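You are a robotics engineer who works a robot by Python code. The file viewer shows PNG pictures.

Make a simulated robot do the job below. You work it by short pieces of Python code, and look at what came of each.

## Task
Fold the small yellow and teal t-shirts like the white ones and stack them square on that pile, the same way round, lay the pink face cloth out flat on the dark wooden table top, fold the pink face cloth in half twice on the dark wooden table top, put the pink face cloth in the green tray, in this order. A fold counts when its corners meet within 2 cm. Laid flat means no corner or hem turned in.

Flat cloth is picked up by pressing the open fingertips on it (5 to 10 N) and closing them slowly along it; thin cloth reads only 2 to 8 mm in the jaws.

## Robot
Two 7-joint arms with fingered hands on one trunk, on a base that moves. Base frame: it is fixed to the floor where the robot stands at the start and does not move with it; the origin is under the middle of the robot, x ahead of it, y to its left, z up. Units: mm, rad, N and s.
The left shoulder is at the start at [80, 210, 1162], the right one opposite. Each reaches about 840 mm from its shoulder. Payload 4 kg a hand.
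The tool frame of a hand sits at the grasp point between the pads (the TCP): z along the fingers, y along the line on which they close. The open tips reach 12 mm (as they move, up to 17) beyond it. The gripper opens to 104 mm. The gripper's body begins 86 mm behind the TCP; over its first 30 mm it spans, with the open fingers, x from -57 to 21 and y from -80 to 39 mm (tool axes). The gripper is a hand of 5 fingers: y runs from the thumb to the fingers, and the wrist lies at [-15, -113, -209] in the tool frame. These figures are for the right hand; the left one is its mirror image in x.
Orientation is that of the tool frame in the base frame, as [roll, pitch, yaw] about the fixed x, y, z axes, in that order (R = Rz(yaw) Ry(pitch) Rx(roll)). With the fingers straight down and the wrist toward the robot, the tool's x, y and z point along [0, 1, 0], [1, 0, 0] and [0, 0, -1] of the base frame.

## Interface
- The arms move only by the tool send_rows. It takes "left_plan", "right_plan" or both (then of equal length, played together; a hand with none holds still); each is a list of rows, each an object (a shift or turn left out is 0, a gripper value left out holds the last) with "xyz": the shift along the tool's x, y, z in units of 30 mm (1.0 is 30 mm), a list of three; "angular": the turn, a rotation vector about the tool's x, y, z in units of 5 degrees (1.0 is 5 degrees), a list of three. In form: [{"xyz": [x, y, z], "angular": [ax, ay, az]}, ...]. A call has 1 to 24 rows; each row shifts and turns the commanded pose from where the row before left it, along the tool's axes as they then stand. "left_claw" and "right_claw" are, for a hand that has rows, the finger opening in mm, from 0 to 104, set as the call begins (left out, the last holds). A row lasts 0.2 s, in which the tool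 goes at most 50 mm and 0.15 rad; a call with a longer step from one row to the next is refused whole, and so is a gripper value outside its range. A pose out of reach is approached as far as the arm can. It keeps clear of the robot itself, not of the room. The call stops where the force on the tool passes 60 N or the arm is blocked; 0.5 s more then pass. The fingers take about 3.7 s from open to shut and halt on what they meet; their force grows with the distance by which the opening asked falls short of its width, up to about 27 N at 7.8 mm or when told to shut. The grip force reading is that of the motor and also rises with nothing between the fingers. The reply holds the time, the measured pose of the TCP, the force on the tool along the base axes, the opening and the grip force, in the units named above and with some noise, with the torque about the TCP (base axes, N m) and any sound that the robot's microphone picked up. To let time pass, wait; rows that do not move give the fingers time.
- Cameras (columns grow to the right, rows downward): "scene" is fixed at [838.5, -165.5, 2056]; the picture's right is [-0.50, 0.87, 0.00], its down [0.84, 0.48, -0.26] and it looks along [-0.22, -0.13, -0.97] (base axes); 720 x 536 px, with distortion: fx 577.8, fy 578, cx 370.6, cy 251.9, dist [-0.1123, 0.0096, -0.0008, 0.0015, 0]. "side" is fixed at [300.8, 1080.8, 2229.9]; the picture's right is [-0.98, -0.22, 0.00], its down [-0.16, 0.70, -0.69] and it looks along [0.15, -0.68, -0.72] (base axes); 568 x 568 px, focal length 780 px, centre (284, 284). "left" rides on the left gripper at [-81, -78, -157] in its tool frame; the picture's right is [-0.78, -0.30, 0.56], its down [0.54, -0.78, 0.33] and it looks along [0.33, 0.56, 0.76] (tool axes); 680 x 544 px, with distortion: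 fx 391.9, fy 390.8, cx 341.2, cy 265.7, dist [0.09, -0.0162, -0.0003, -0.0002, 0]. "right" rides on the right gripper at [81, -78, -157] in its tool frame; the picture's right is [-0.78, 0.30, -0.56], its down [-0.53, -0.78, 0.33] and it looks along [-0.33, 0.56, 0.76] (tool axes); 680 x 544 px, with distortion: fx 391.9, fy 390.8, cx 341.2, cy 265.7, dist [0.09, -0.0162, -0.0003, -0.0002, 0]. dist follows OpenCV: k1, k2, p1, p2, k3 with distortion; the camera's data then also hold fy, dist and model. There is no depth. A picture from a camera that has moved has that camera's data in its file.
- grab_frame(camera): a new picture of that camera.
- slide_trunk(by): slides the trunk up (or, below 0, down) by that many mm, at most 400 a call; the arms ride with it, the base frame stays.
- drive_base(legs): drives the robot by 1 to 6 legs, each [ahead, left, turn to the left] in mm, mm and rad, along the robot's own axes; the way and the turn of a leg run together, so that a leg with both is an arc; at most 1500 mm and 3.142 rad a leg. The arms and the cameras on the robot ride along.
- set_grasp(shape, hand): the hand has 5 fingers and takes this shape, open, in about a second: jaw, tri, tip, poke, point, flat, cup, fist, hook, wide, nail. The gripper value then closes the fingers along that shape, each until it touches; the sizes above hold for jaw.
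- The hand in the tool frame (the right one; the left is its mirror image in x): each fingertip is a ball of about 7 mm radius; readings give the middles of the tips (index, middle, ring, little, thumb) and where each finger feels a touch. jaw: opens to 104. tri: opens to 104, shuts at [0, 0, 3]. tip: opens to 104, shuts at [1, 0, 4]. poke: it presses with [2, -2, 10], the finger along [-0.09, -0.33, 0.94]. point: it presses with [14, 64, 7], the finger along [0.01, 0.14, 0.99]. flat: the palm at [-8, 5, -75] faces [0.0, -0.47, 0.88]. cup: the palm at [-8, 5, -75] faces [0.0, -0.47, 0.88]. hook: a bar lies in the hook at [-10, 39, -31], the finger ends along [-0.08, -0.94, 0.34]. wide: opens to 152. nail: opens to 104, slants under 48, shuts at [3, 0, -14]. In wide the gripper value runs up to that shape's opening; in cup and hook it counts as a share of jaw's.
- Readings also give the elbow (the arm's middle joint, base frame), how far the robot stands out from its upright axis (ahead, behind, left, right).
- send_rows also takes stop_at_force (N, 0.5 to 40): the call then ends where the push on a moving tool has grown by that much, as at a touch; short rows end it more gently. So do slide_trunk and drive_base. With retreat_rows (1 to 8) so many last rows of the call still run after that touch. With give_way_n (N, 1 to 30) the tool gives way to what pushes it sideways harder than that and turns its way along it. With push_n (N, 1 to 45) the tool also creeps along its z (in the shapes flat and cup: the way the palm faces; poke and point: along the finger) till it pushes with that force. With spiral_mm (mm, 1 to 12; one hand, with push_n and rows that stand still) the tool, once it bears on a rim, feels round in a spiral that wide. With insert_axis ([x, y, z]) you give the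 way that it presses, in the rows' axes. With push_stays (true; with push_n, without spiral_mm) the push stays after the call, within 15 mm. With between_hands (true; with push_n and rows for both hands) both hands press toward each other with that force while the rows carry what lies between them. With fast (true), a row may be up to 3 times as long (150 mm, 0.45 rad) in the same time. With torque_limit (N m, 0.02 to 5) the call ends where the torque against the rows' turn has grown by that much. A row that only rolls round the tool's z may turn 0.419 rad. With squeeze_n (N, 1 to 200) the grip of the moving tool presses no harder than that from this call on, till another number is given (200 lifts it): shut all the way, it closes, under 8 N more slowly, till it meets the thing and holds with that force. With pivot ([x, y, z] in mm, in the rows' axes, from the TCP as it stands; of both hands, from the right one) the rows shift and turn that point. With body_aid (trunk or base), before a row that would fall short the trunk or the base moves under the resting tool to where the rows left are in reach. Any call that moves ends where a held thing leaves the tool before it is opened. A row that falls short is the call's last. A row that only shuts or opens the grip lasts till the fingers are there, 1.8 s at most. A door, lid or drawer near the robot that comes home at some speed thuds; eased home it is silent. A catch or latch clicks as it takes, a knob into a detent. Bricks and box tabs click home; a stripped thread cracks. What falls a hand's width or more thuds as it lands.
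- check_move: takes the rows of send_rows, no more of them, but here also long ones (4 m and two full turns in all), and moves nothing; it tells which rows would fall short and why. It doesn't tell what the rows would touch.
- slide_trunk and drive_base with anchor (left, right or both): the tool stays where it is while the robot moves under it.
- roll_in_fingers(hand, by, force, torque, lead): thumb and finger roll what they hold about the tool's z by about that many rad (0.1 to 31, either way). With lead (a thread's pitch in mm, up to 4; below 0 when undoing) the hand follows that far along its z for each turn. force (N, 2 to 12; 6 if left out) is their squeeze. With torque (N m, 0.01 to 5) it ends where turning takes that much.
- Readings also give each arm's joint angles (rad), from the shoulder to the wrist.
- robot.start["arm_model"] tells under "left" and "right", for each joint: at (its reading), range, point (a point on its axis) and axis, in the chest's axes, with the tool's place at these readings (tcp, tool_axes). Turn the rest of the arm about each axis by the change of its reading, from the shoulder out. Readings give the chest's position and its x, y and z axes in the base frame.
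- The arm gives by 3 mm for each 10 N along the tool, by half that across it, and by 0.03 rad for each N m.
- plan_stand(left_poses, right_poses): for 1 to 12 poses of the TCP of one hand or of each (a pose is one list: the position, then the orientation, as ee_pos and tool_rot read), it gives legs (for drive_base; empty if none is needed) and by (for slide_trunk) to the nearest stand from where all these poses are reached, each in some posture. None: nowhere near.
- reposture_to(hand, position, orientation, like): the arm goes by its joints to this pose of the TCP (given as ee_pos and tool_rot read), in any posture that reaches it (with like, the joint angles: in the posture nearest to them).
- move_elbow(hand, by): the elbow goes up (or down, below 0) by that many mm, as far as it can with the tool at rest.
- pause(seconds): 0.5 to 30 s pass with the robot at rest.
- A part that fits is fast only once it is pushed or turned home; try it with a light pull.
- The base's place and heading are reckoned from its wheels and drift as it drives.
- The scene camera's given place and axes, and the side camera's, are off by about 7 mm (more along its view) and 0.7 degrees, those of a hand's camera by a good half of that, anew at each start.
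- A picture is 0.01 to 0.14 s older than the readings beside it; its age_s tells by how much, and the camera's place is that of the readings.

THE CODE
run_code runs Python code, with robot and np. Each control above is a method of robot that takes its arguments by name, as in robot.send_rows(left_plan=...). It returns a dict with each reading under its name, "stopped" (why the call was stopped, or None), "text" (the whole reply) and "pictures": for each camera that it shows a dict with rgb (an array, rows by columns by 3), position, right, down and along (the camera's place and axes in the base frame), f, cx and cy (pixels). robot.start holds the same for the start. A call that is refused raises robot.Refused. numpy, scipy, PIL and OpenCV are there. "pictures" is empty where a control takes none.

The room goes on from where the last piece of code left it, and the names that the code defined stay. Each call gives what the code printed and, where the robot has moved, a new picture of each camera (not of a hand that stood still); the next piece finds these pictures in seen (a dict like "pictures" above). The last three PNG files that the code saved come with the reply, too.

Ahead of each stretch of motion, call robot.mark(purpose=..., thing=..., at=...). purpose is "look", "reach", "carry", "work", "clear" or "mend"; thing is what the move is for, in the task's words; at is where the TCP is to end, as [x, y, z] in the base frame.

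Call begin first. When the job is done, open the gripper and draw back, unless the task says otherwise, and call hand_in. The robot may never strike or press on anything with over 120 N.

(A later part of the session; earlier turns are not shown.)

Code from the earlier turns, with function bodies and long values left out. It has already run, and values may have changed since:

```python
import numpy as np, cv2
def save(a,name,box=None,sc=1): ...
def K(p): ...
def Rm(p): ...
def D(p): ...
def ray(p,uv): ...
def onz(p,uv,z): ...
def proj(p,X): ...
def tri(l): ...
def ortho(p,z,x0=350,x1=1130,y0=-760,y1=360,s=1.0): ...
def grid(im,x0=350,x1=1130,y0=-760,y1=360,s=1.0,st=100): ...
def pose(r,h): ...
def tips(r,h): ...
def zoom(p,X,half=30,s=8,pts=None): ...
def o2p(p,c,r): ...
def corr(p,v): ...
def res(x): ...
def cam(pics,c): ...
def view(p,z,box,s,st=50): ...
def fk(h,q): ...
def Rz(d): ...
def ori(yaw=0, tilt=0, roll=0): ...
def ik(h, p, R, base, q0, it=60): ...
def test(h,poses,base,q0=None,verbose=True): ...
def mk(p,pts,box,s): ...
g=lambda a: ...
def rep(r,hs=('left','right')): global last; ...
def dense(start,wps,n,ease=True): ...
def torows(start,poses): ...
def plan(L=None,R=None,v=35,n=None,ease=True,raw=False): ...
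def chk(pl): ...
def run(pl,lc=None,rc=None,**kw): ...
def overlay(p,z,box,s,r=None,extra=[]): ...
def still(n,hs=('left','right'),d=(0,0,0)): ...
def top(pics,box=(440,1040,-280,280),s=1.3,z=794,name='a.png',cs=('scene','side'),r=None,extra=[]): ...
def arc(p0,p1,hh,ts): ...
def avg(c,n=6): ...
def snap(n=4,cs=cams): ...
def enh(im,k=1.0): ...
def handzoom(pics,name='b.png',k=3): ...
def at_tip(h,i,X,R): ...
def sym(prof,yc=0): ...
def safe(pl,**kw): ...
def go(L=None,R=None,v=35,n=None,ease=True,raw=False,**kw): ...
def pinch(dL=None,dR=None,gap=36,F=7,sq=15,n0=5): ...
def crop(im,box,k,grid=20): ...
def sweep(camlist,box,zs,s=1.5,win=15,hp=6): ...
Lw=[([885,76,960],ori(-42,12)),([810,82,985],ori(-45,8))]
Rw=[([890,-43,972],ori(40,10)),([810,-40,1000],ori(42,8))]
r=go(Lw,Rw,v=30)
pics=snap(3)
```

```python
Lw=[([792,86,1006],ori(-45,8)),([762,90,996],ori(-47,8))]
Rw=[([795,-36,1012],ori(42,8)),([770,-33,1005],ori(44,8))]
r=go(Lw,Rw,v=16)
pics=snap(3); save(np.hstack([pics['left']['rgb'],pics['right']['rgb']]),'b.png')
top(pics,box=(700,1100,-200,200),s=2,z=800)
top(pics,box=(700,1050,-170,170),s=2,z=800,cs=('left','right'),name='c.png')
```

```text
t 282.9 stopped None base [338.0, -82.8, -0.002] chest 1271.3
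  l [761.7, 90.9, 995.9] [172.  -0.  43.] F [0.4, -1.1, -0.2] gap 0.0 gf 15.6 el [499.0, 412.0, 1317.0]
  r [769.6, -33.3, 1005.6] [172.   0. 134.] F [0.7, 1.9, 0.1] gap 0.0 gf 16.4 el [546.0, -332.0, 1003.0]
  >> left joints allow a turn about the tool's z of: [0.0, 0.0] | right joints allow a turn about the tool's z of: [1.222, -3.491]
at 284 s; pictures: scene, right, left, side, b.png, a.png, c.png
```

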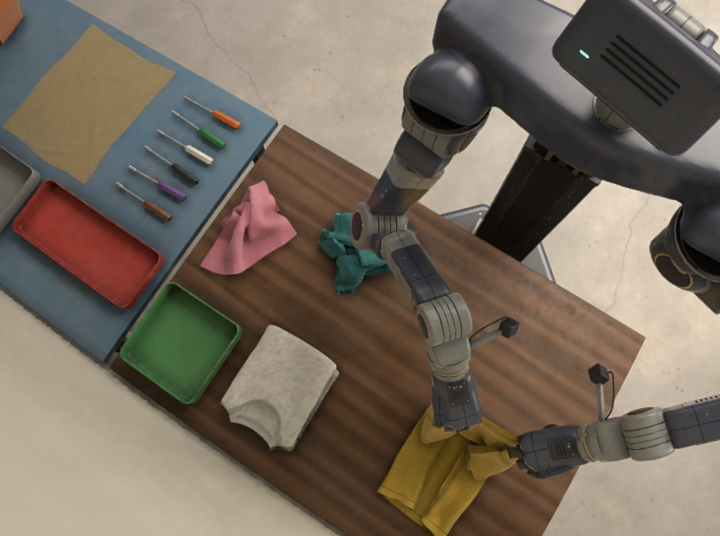

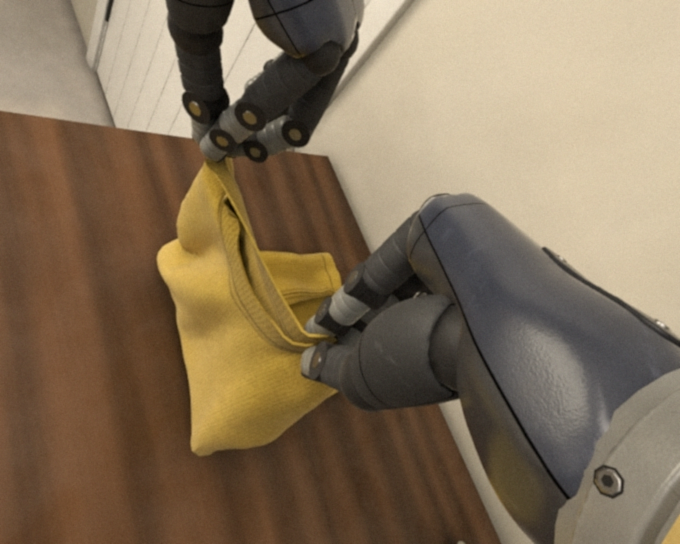

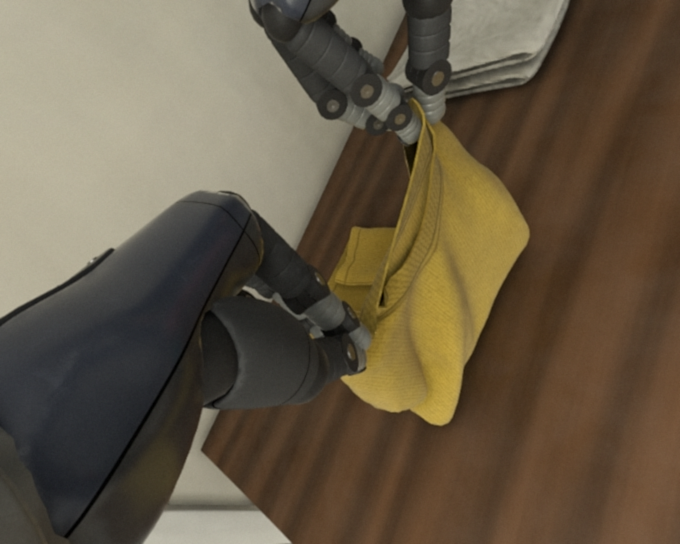

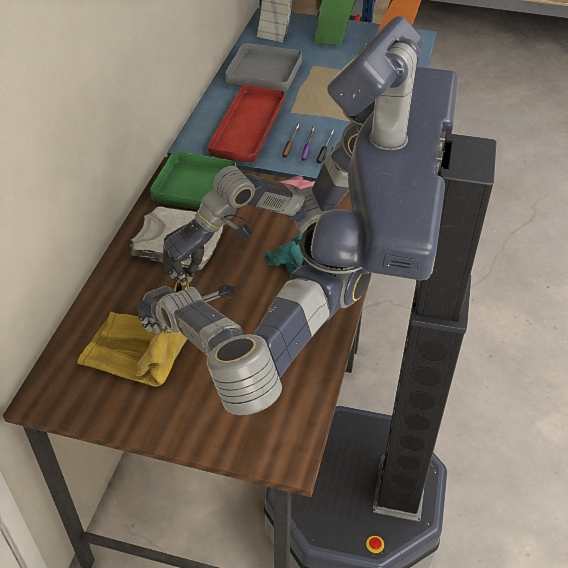

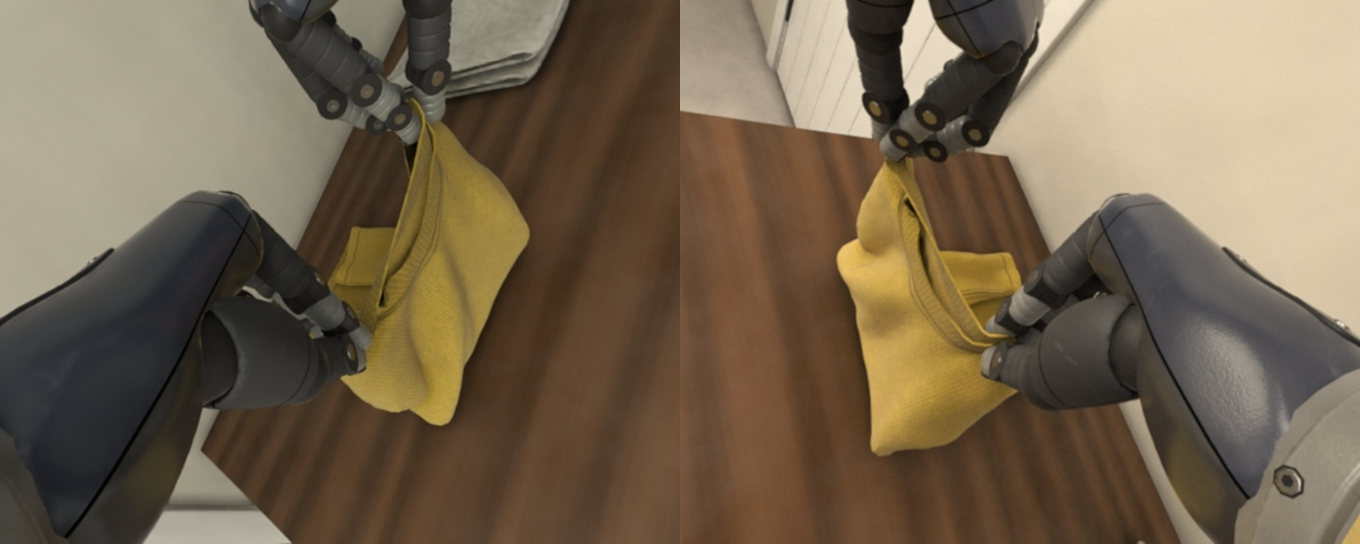

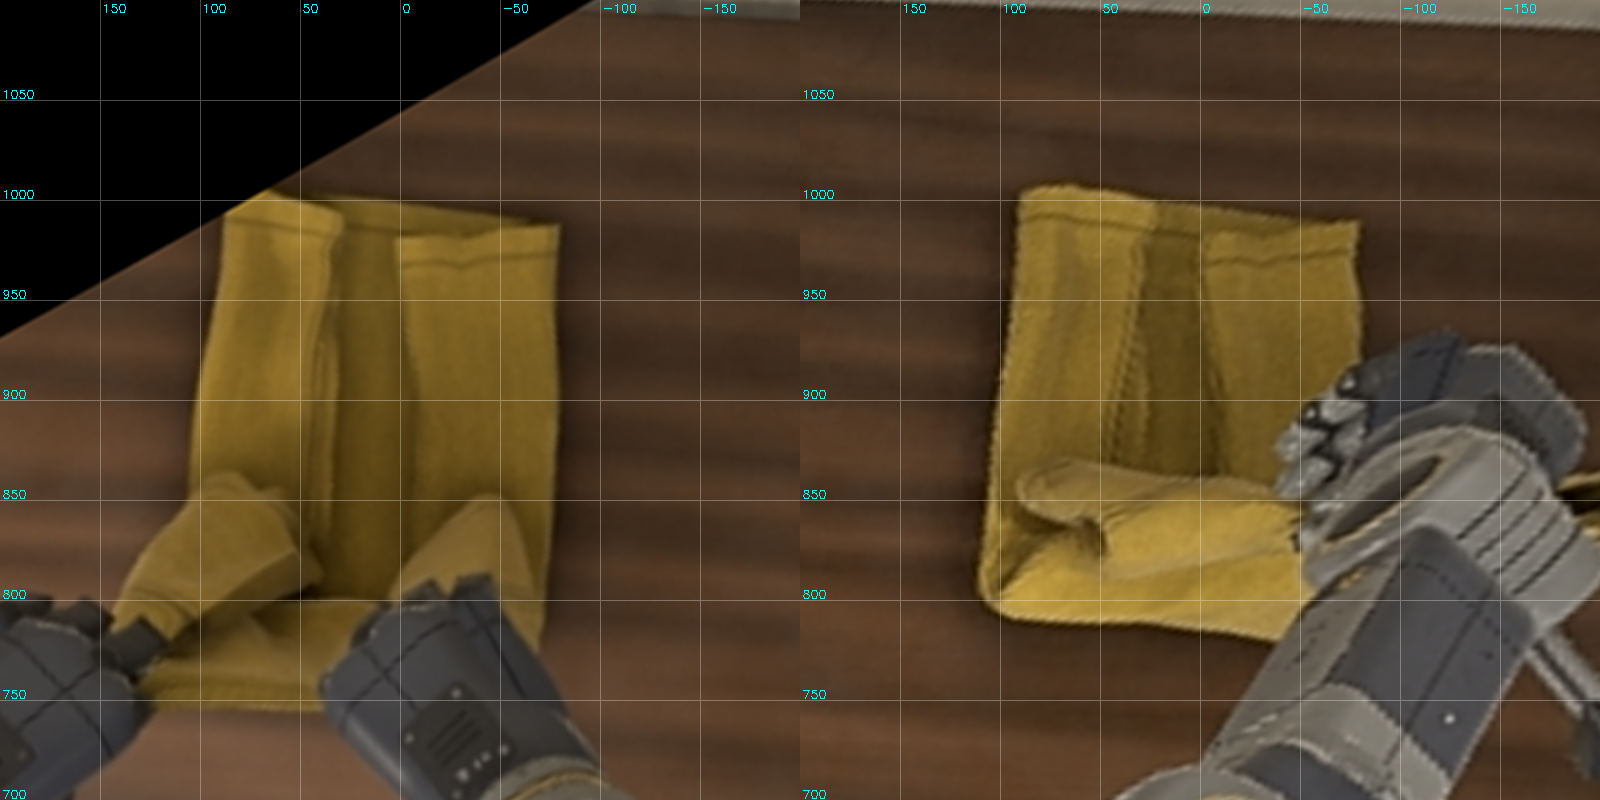

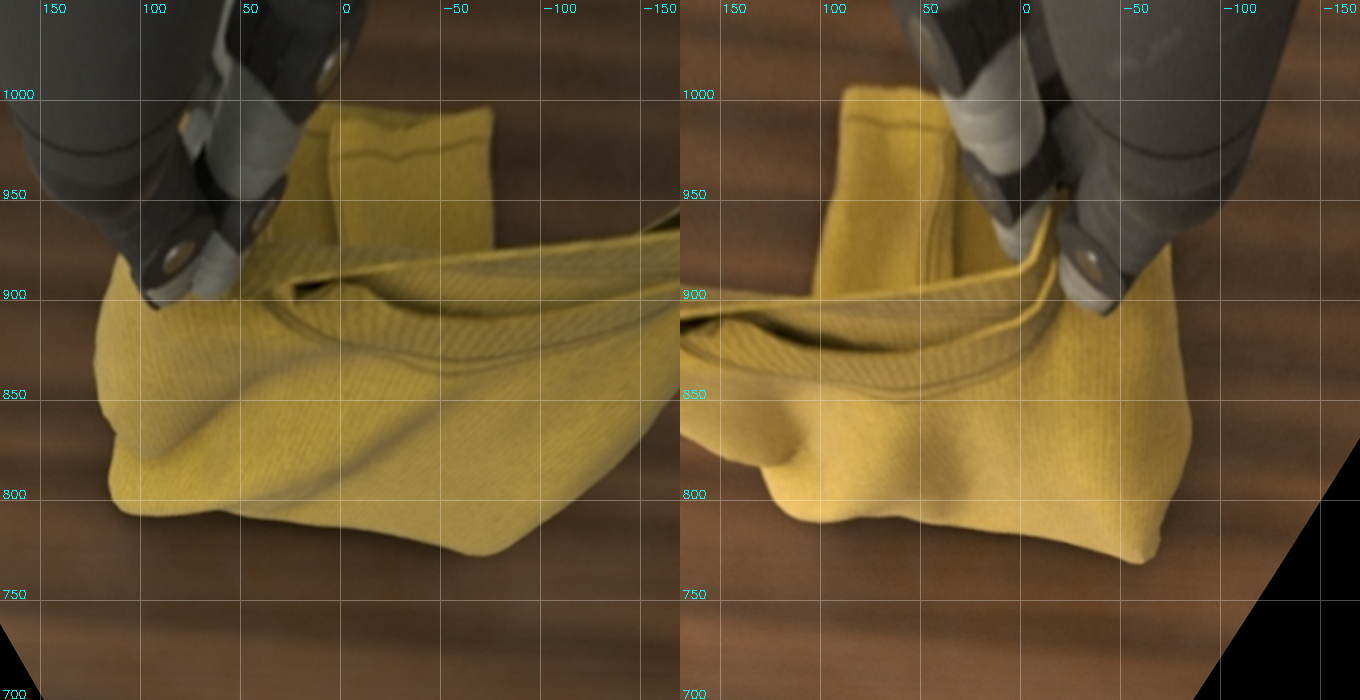

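```python
robot.mark(purpose='work',thing='yellow t-shirt half fold',at=[968,81,858])
Lw=[([810,88,987],ori(-46,6)),([880,85,962],ori(-44,3)),([935,83,915],ori(-42,0)),([968,81,858],ori(-42,-3))]
Rw=[([810,-36,998],ori(43,6)),([880,-39,971],ori(42,3)),([937,-42,920],ori(41,0)),([970,-44,860],ori(40,-3))]
r=go(Lw,Rw,v=28)
pics=snap(3); save(np.hstack([pics['left']['rgb'],pics['right']['rgb']]),'b.png')
top(pics,box=(700,1100,-200,200),s=2,z=805)
```

```text
t 288.6 stopped None base [338.0, -82.8, -0.002] chest 1271.4
  l [968.2, 80.8, 857.4] [-177.    0.   48.] F [-0.7, 0.0, -0.1] gap 0.0 gf 16.2 el [655.0, 290.0, 1193.0]
  r [971.4, -42.7, 859.5] [-177.   -0.  130.] F [0.2, 1.4, -0.4] gap 0.0 gf 16.2 el [647.0, -285.0, 1078.0]
  >> left joints allow a turn about the tool's z of: [0.698, 0.0] | right joints allow a turn about the tool's z of: [1.396, -0.524]
at 289 s; pictures: scene, right, left, side, b.png, a.png
```

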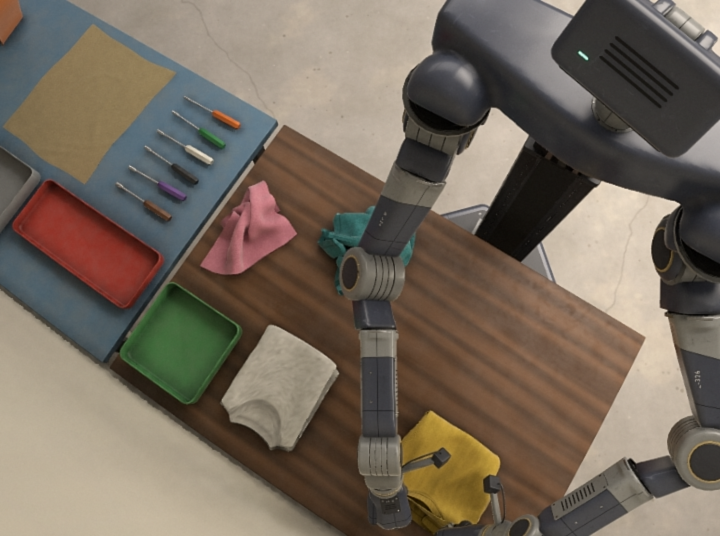

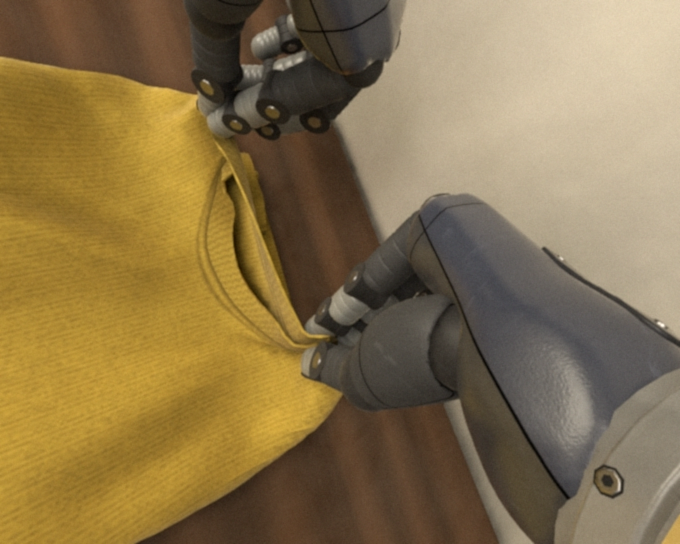

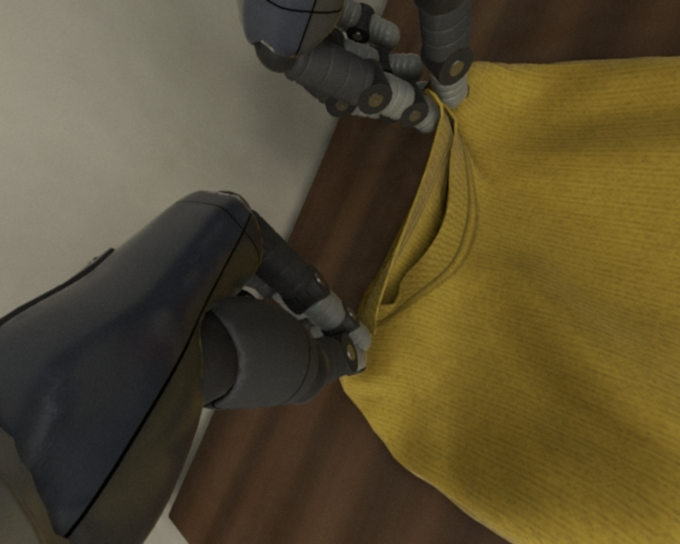

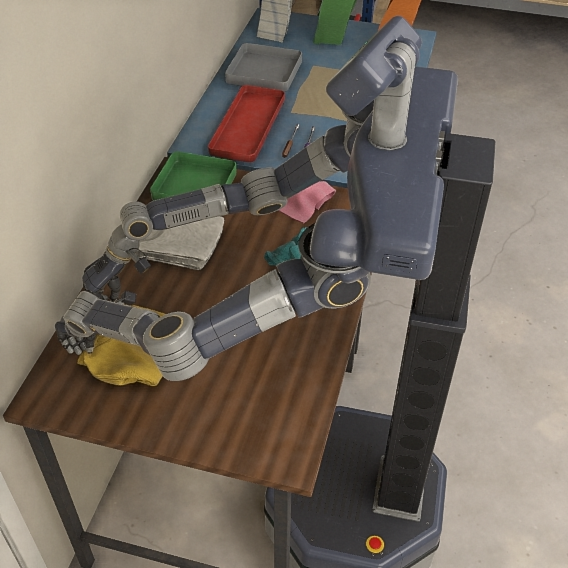

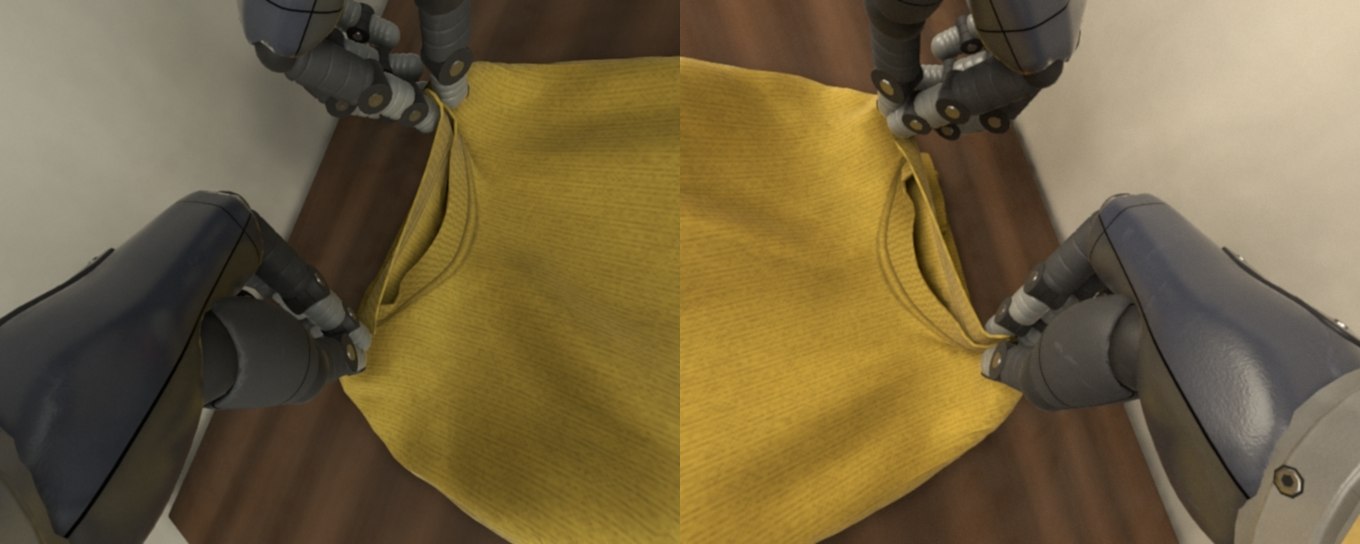

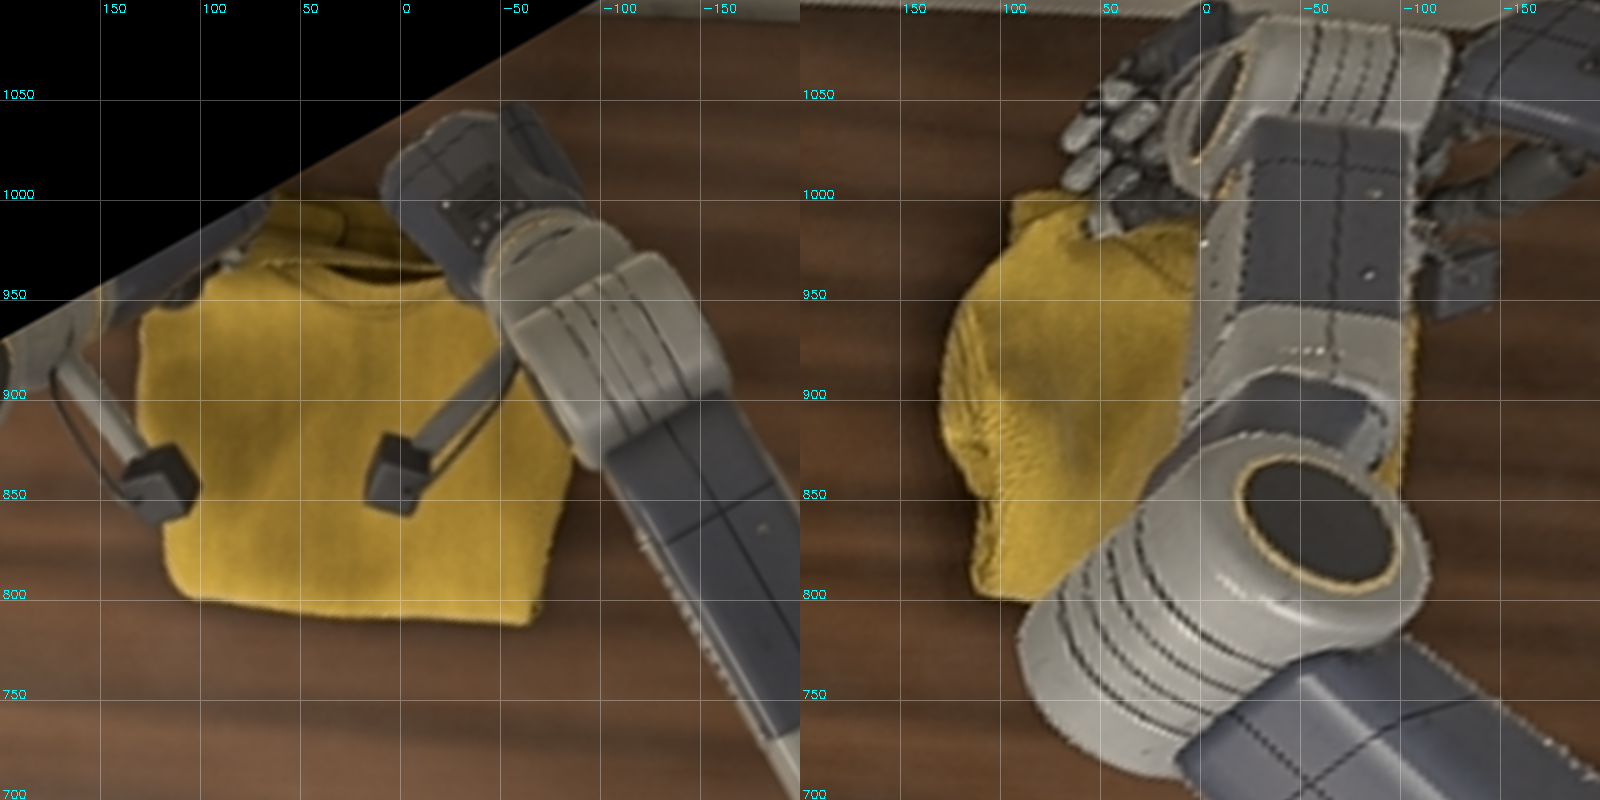

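```python
pics=snap(6)
save(np.hstack([crop(pics['scene']['rgb'],(375,396,515,536),6),crop(pics['side']['rgb'],(60,280,180,400),7)]),'a.png')
top(pics,box=(780,1060,-170,170),s=2.2,z=825,cs=('left','right'),name='c.png')
```

```text
at 289 s; pictures: a.png, c.png
```

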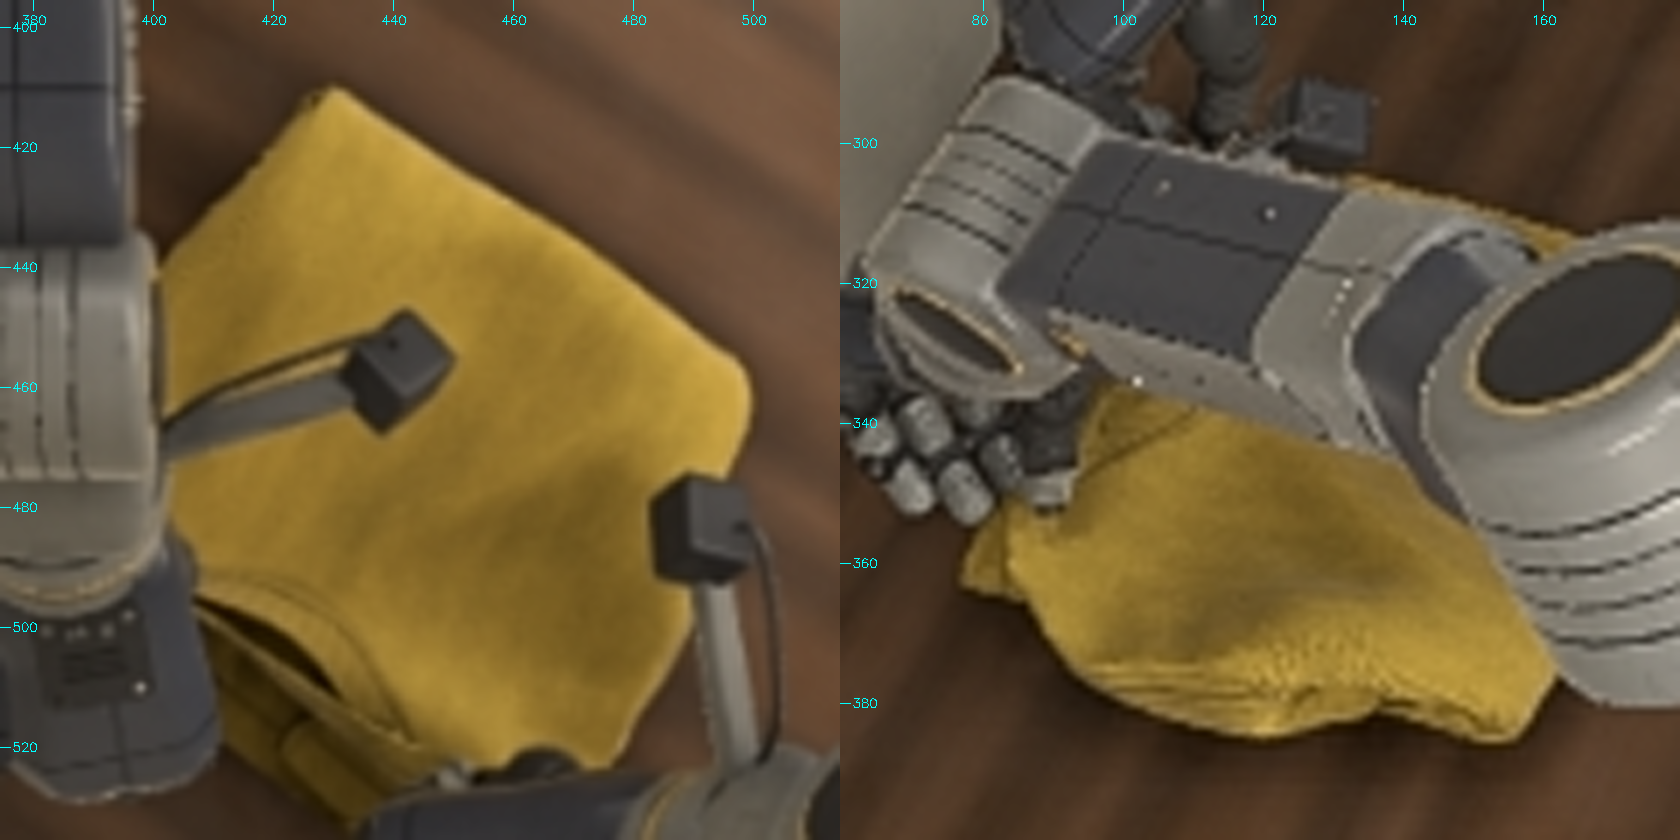

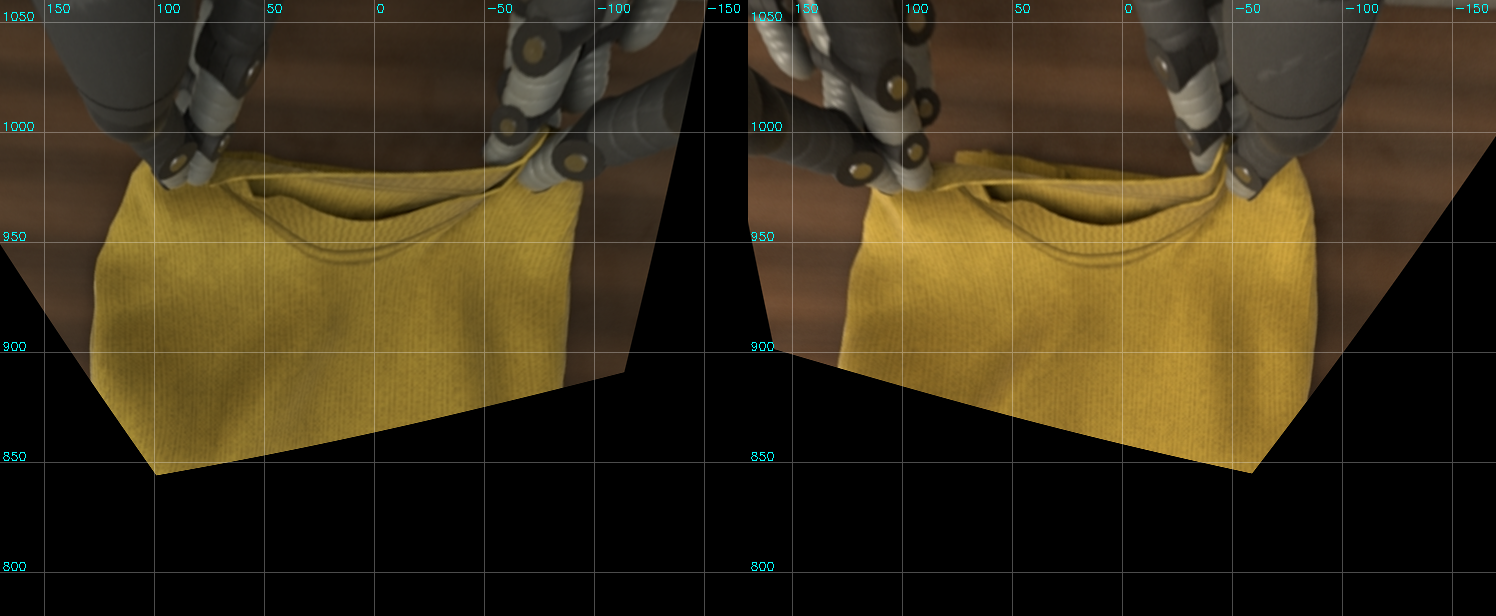

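```python
Lw=[([935,83,915],ori(-44,0)),([880,85,962],ori(-47,3)),([790,88,985],ori(-52,5)),([700,91,960],ori(-58,5)),([635,93,895],ori(-65,5)),([604,94,822],ori(-70,5))]
Rw=[([937,-42,920],ori(41,0)),([880,-39,971],ori(42,3)),([785,-36,995],ori(44,5)),([690,-33,968],ori(46,8)),([620,-31,900],ori(48,10)),([585,-30,822],ori(50,10))]
c=chk(plan(Lw,Rw,v=35))
```

```text
check 20 rows: every row is in reach
left fingertips at the last pose, as now bent (base frame): [[602.0, 92.0, 819.0], [617.0, 91.0, 818.0], [631.0, 104.0, 822.0], [645.0, 109.0, 834.0], [606.0, 100.0, 818.0]]
right fingertips at the last pose, as now bent (base frame): [[584.0, -27.0, 817.0], [595.0, -38.0, 817.0], [606.0, -49.0, 821.0], [618.0, -60.0, 834.0], [580.0, -41.0, 815.0]]
at 289 s; pictures: scene, side
```

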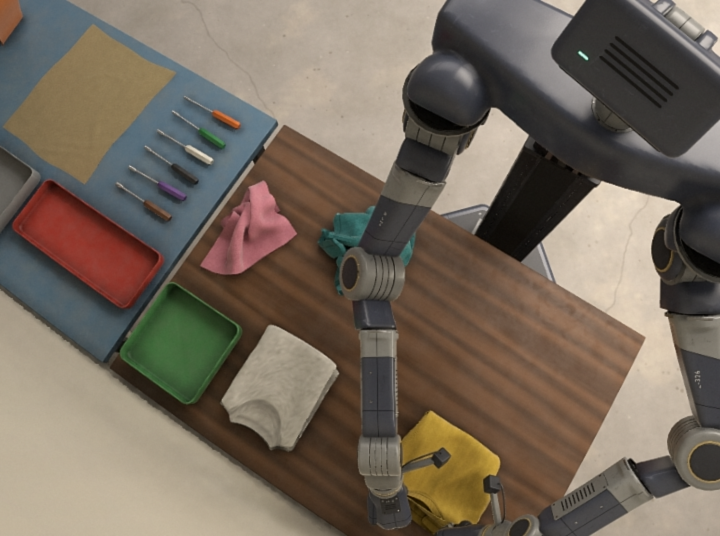

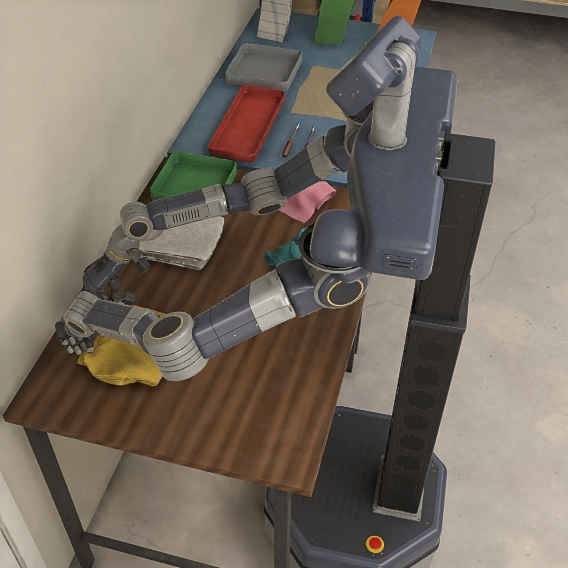

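```python
Lw=[([935,83,915],ori(-44,0)),([880,87,962],ori(-47,3)),([790,93,985],ori(-52,5)),([700,99,960],ori(-58,5)),([635,102,895],ori(-65,5)),([602,104,820],ori(-70,5))]
Rw=[([937,-42,920],ori(41,0)),([880,-38,971],ori(42,3)),([785,-32,995],ori(44,5)),([690,-26,968],ori(46,8)),([618,-23,900],ori(48,10)),([580,-21,820],ori(50,10))]
robot.mark(purpose='mend',thing='yellow t-shirt side flaps',at=[602,104,820])
r=go(Lw,Rw,v=36)
pics=snap(4); save(np.hstack([pics['left']['rgb'],pics['right']['rgb']]),'b.png')
top(pics,box=(500,1050,-200,230),s=1.8,z=803)
```

```text
t 293.2 stopped None base [338.0, -82.8, -0.002] chest 1271.1
  l [601.6, 104.5, 820.0] [175.  -0.  20.] F [-1.8, -2.5, 1.2] gap 0.0 gf 15.9 el [396.0, 414.0, 1184.0]
  r [579.9, -22.5, 818.4] [170.   0. 140.] F [0.7, 3.0, 1.4] gap 0.0 gf 15.9 el [234.0, -293.0, 1033.0]
  >> left joints allow a turn about the tool's z of: [3.84, -0.349] | right joints allow a turn about the tool's z of: [0.349, -5.061]
at 293 s; pictures: scene, right, left, side, b.png, a.png
```

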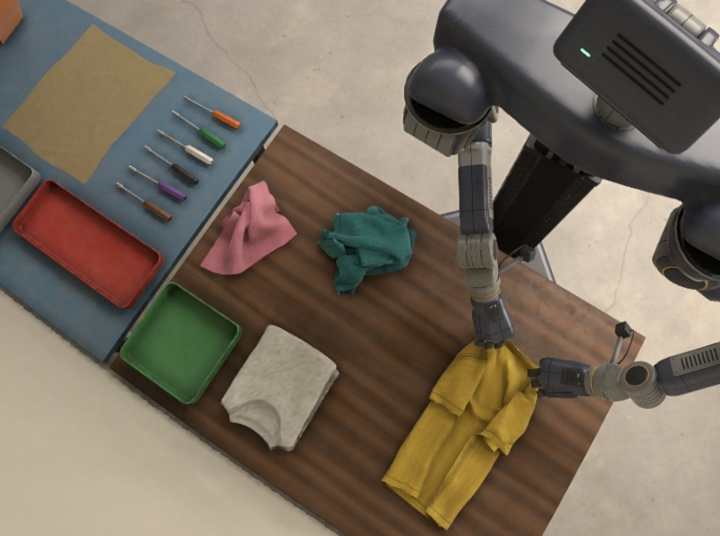

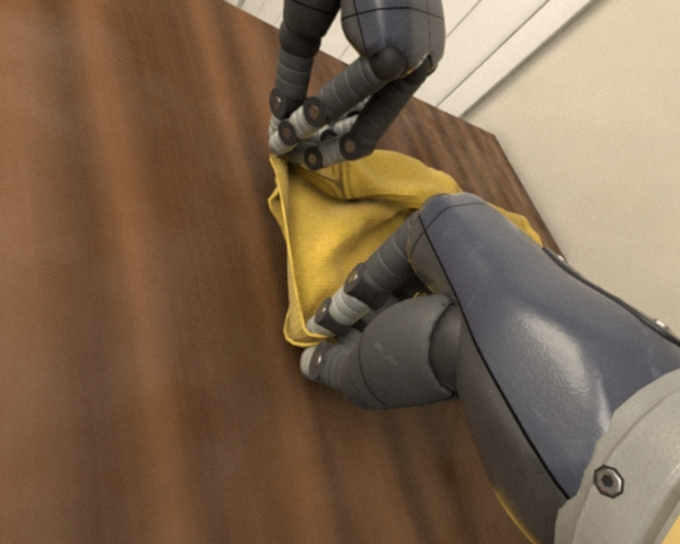

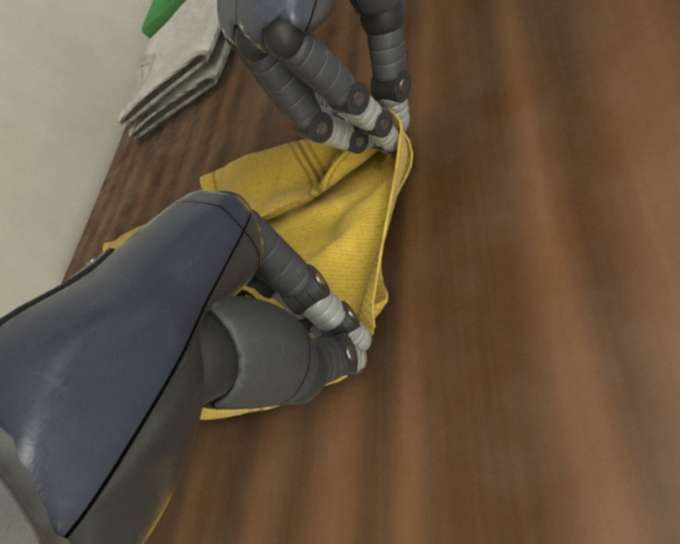

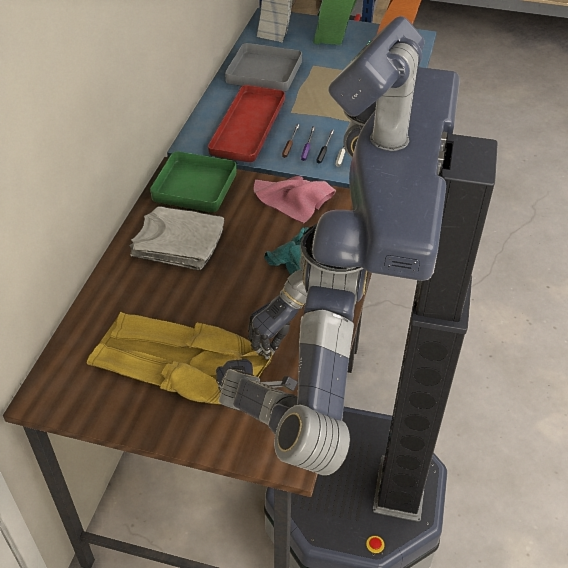

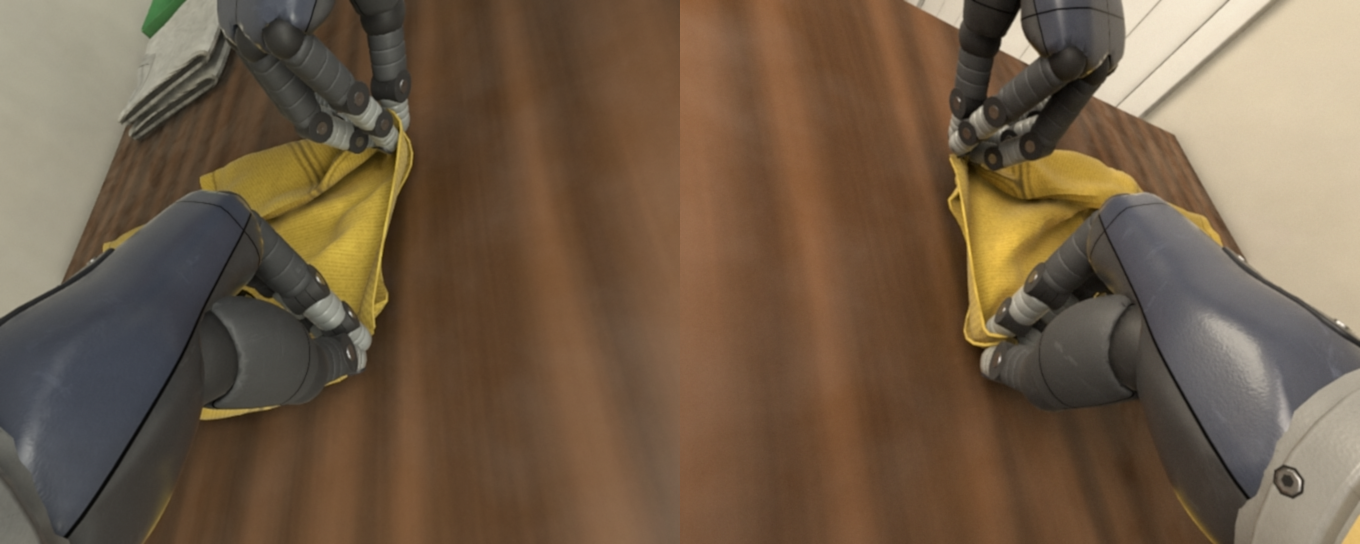

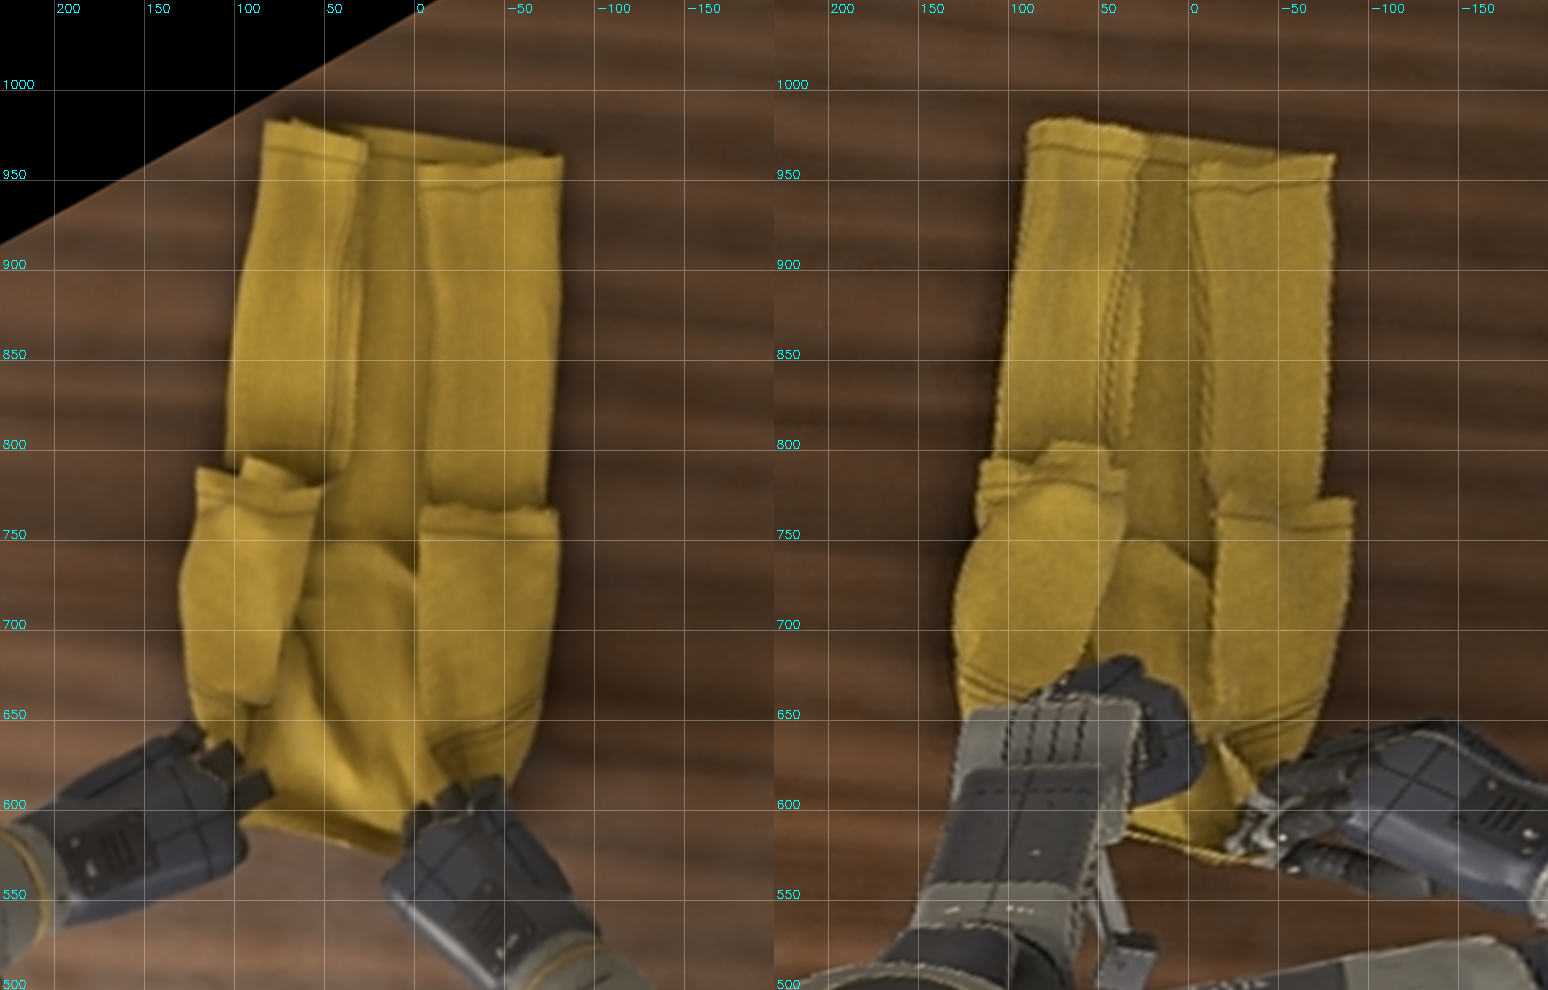

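```python
robot.mark(purpose='clear',thing='yellow t-shirt collar',at=[590,112,812])
r=go([([594,108,812],None),([588,112,811],None)],[([570,-23,812],None),([560,-26,811],None)],n=8,ease=False,lc=38,rc=38)
robot.mark(purpose='reach',thing='yellow t-shirt sleeves',at=[700,150,900])
Lw=[([590,118,845],ori(-70,5)),([640,140,895],ori(-68,3)),([720,150,905],ori(-65,0))]
Rw=[([560,-32,845],ori(52,10)),([620,-70,895],ori(58,5)),([710,-100,905],ori(62,0))]
r=go(Lw,Rw,v=35)
pics=snap(4); save(np.hstack([pics['left']['rgb'],pics['right']['rgb']]),'b.png')
top(pics,box=(500,1050,-200,230),s=1.8,z=803)
top(pics,box=(530,850,-130,180),s=2.5,z=812,cs=('left','right'),name='c.png')
```

```text
t 295.4 stopped None base [338.0, -82.8, -0.002] chest 1271.1
  l [588.2, 112.5, 810.9] [175.  -0.  20.] F [1.4, -1.4, -0.5] gap 36.6 gf 0.0 el [377.0, 411.0, 1180.0]
  r [560.4, -26.0, 811.2] [170.   0. 140.] F [1.1, 0.4, -0.1] gap 38.4 gf 0.1 el [219.0, -299.0, 1045.0]
  >> left joints allow a turn about the tool's z of: [3.84, -0.175] | right joints allow a turn about the tool's z of: [0.349, -5.061]
t 297.7 stopped None base [338.0, -82.8, -0.002] chest 1270.0
  l [721.4, 148.4, 904.9] [180.   0.  25.] F [-1.3, 0.0, 0.4] gap 36.6 gf 0.1 el [473.0, 421.0, 1251.0]
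  r [710.0, -100.1, 904.8] [180.  -0. 152.] F [-0.1, 0.7, 1.7] gap 38.4 gf 0.1 el [420.0, -302.0, 970.0]
  >> left joints allow a turn about the tool's z of: [2.793, -0.175] | right joints allow a turn about the tool's z of: [1.745, -3.316]
at 298 s; pictures: scene, right, left, side, b.png, a.png, c.png
```

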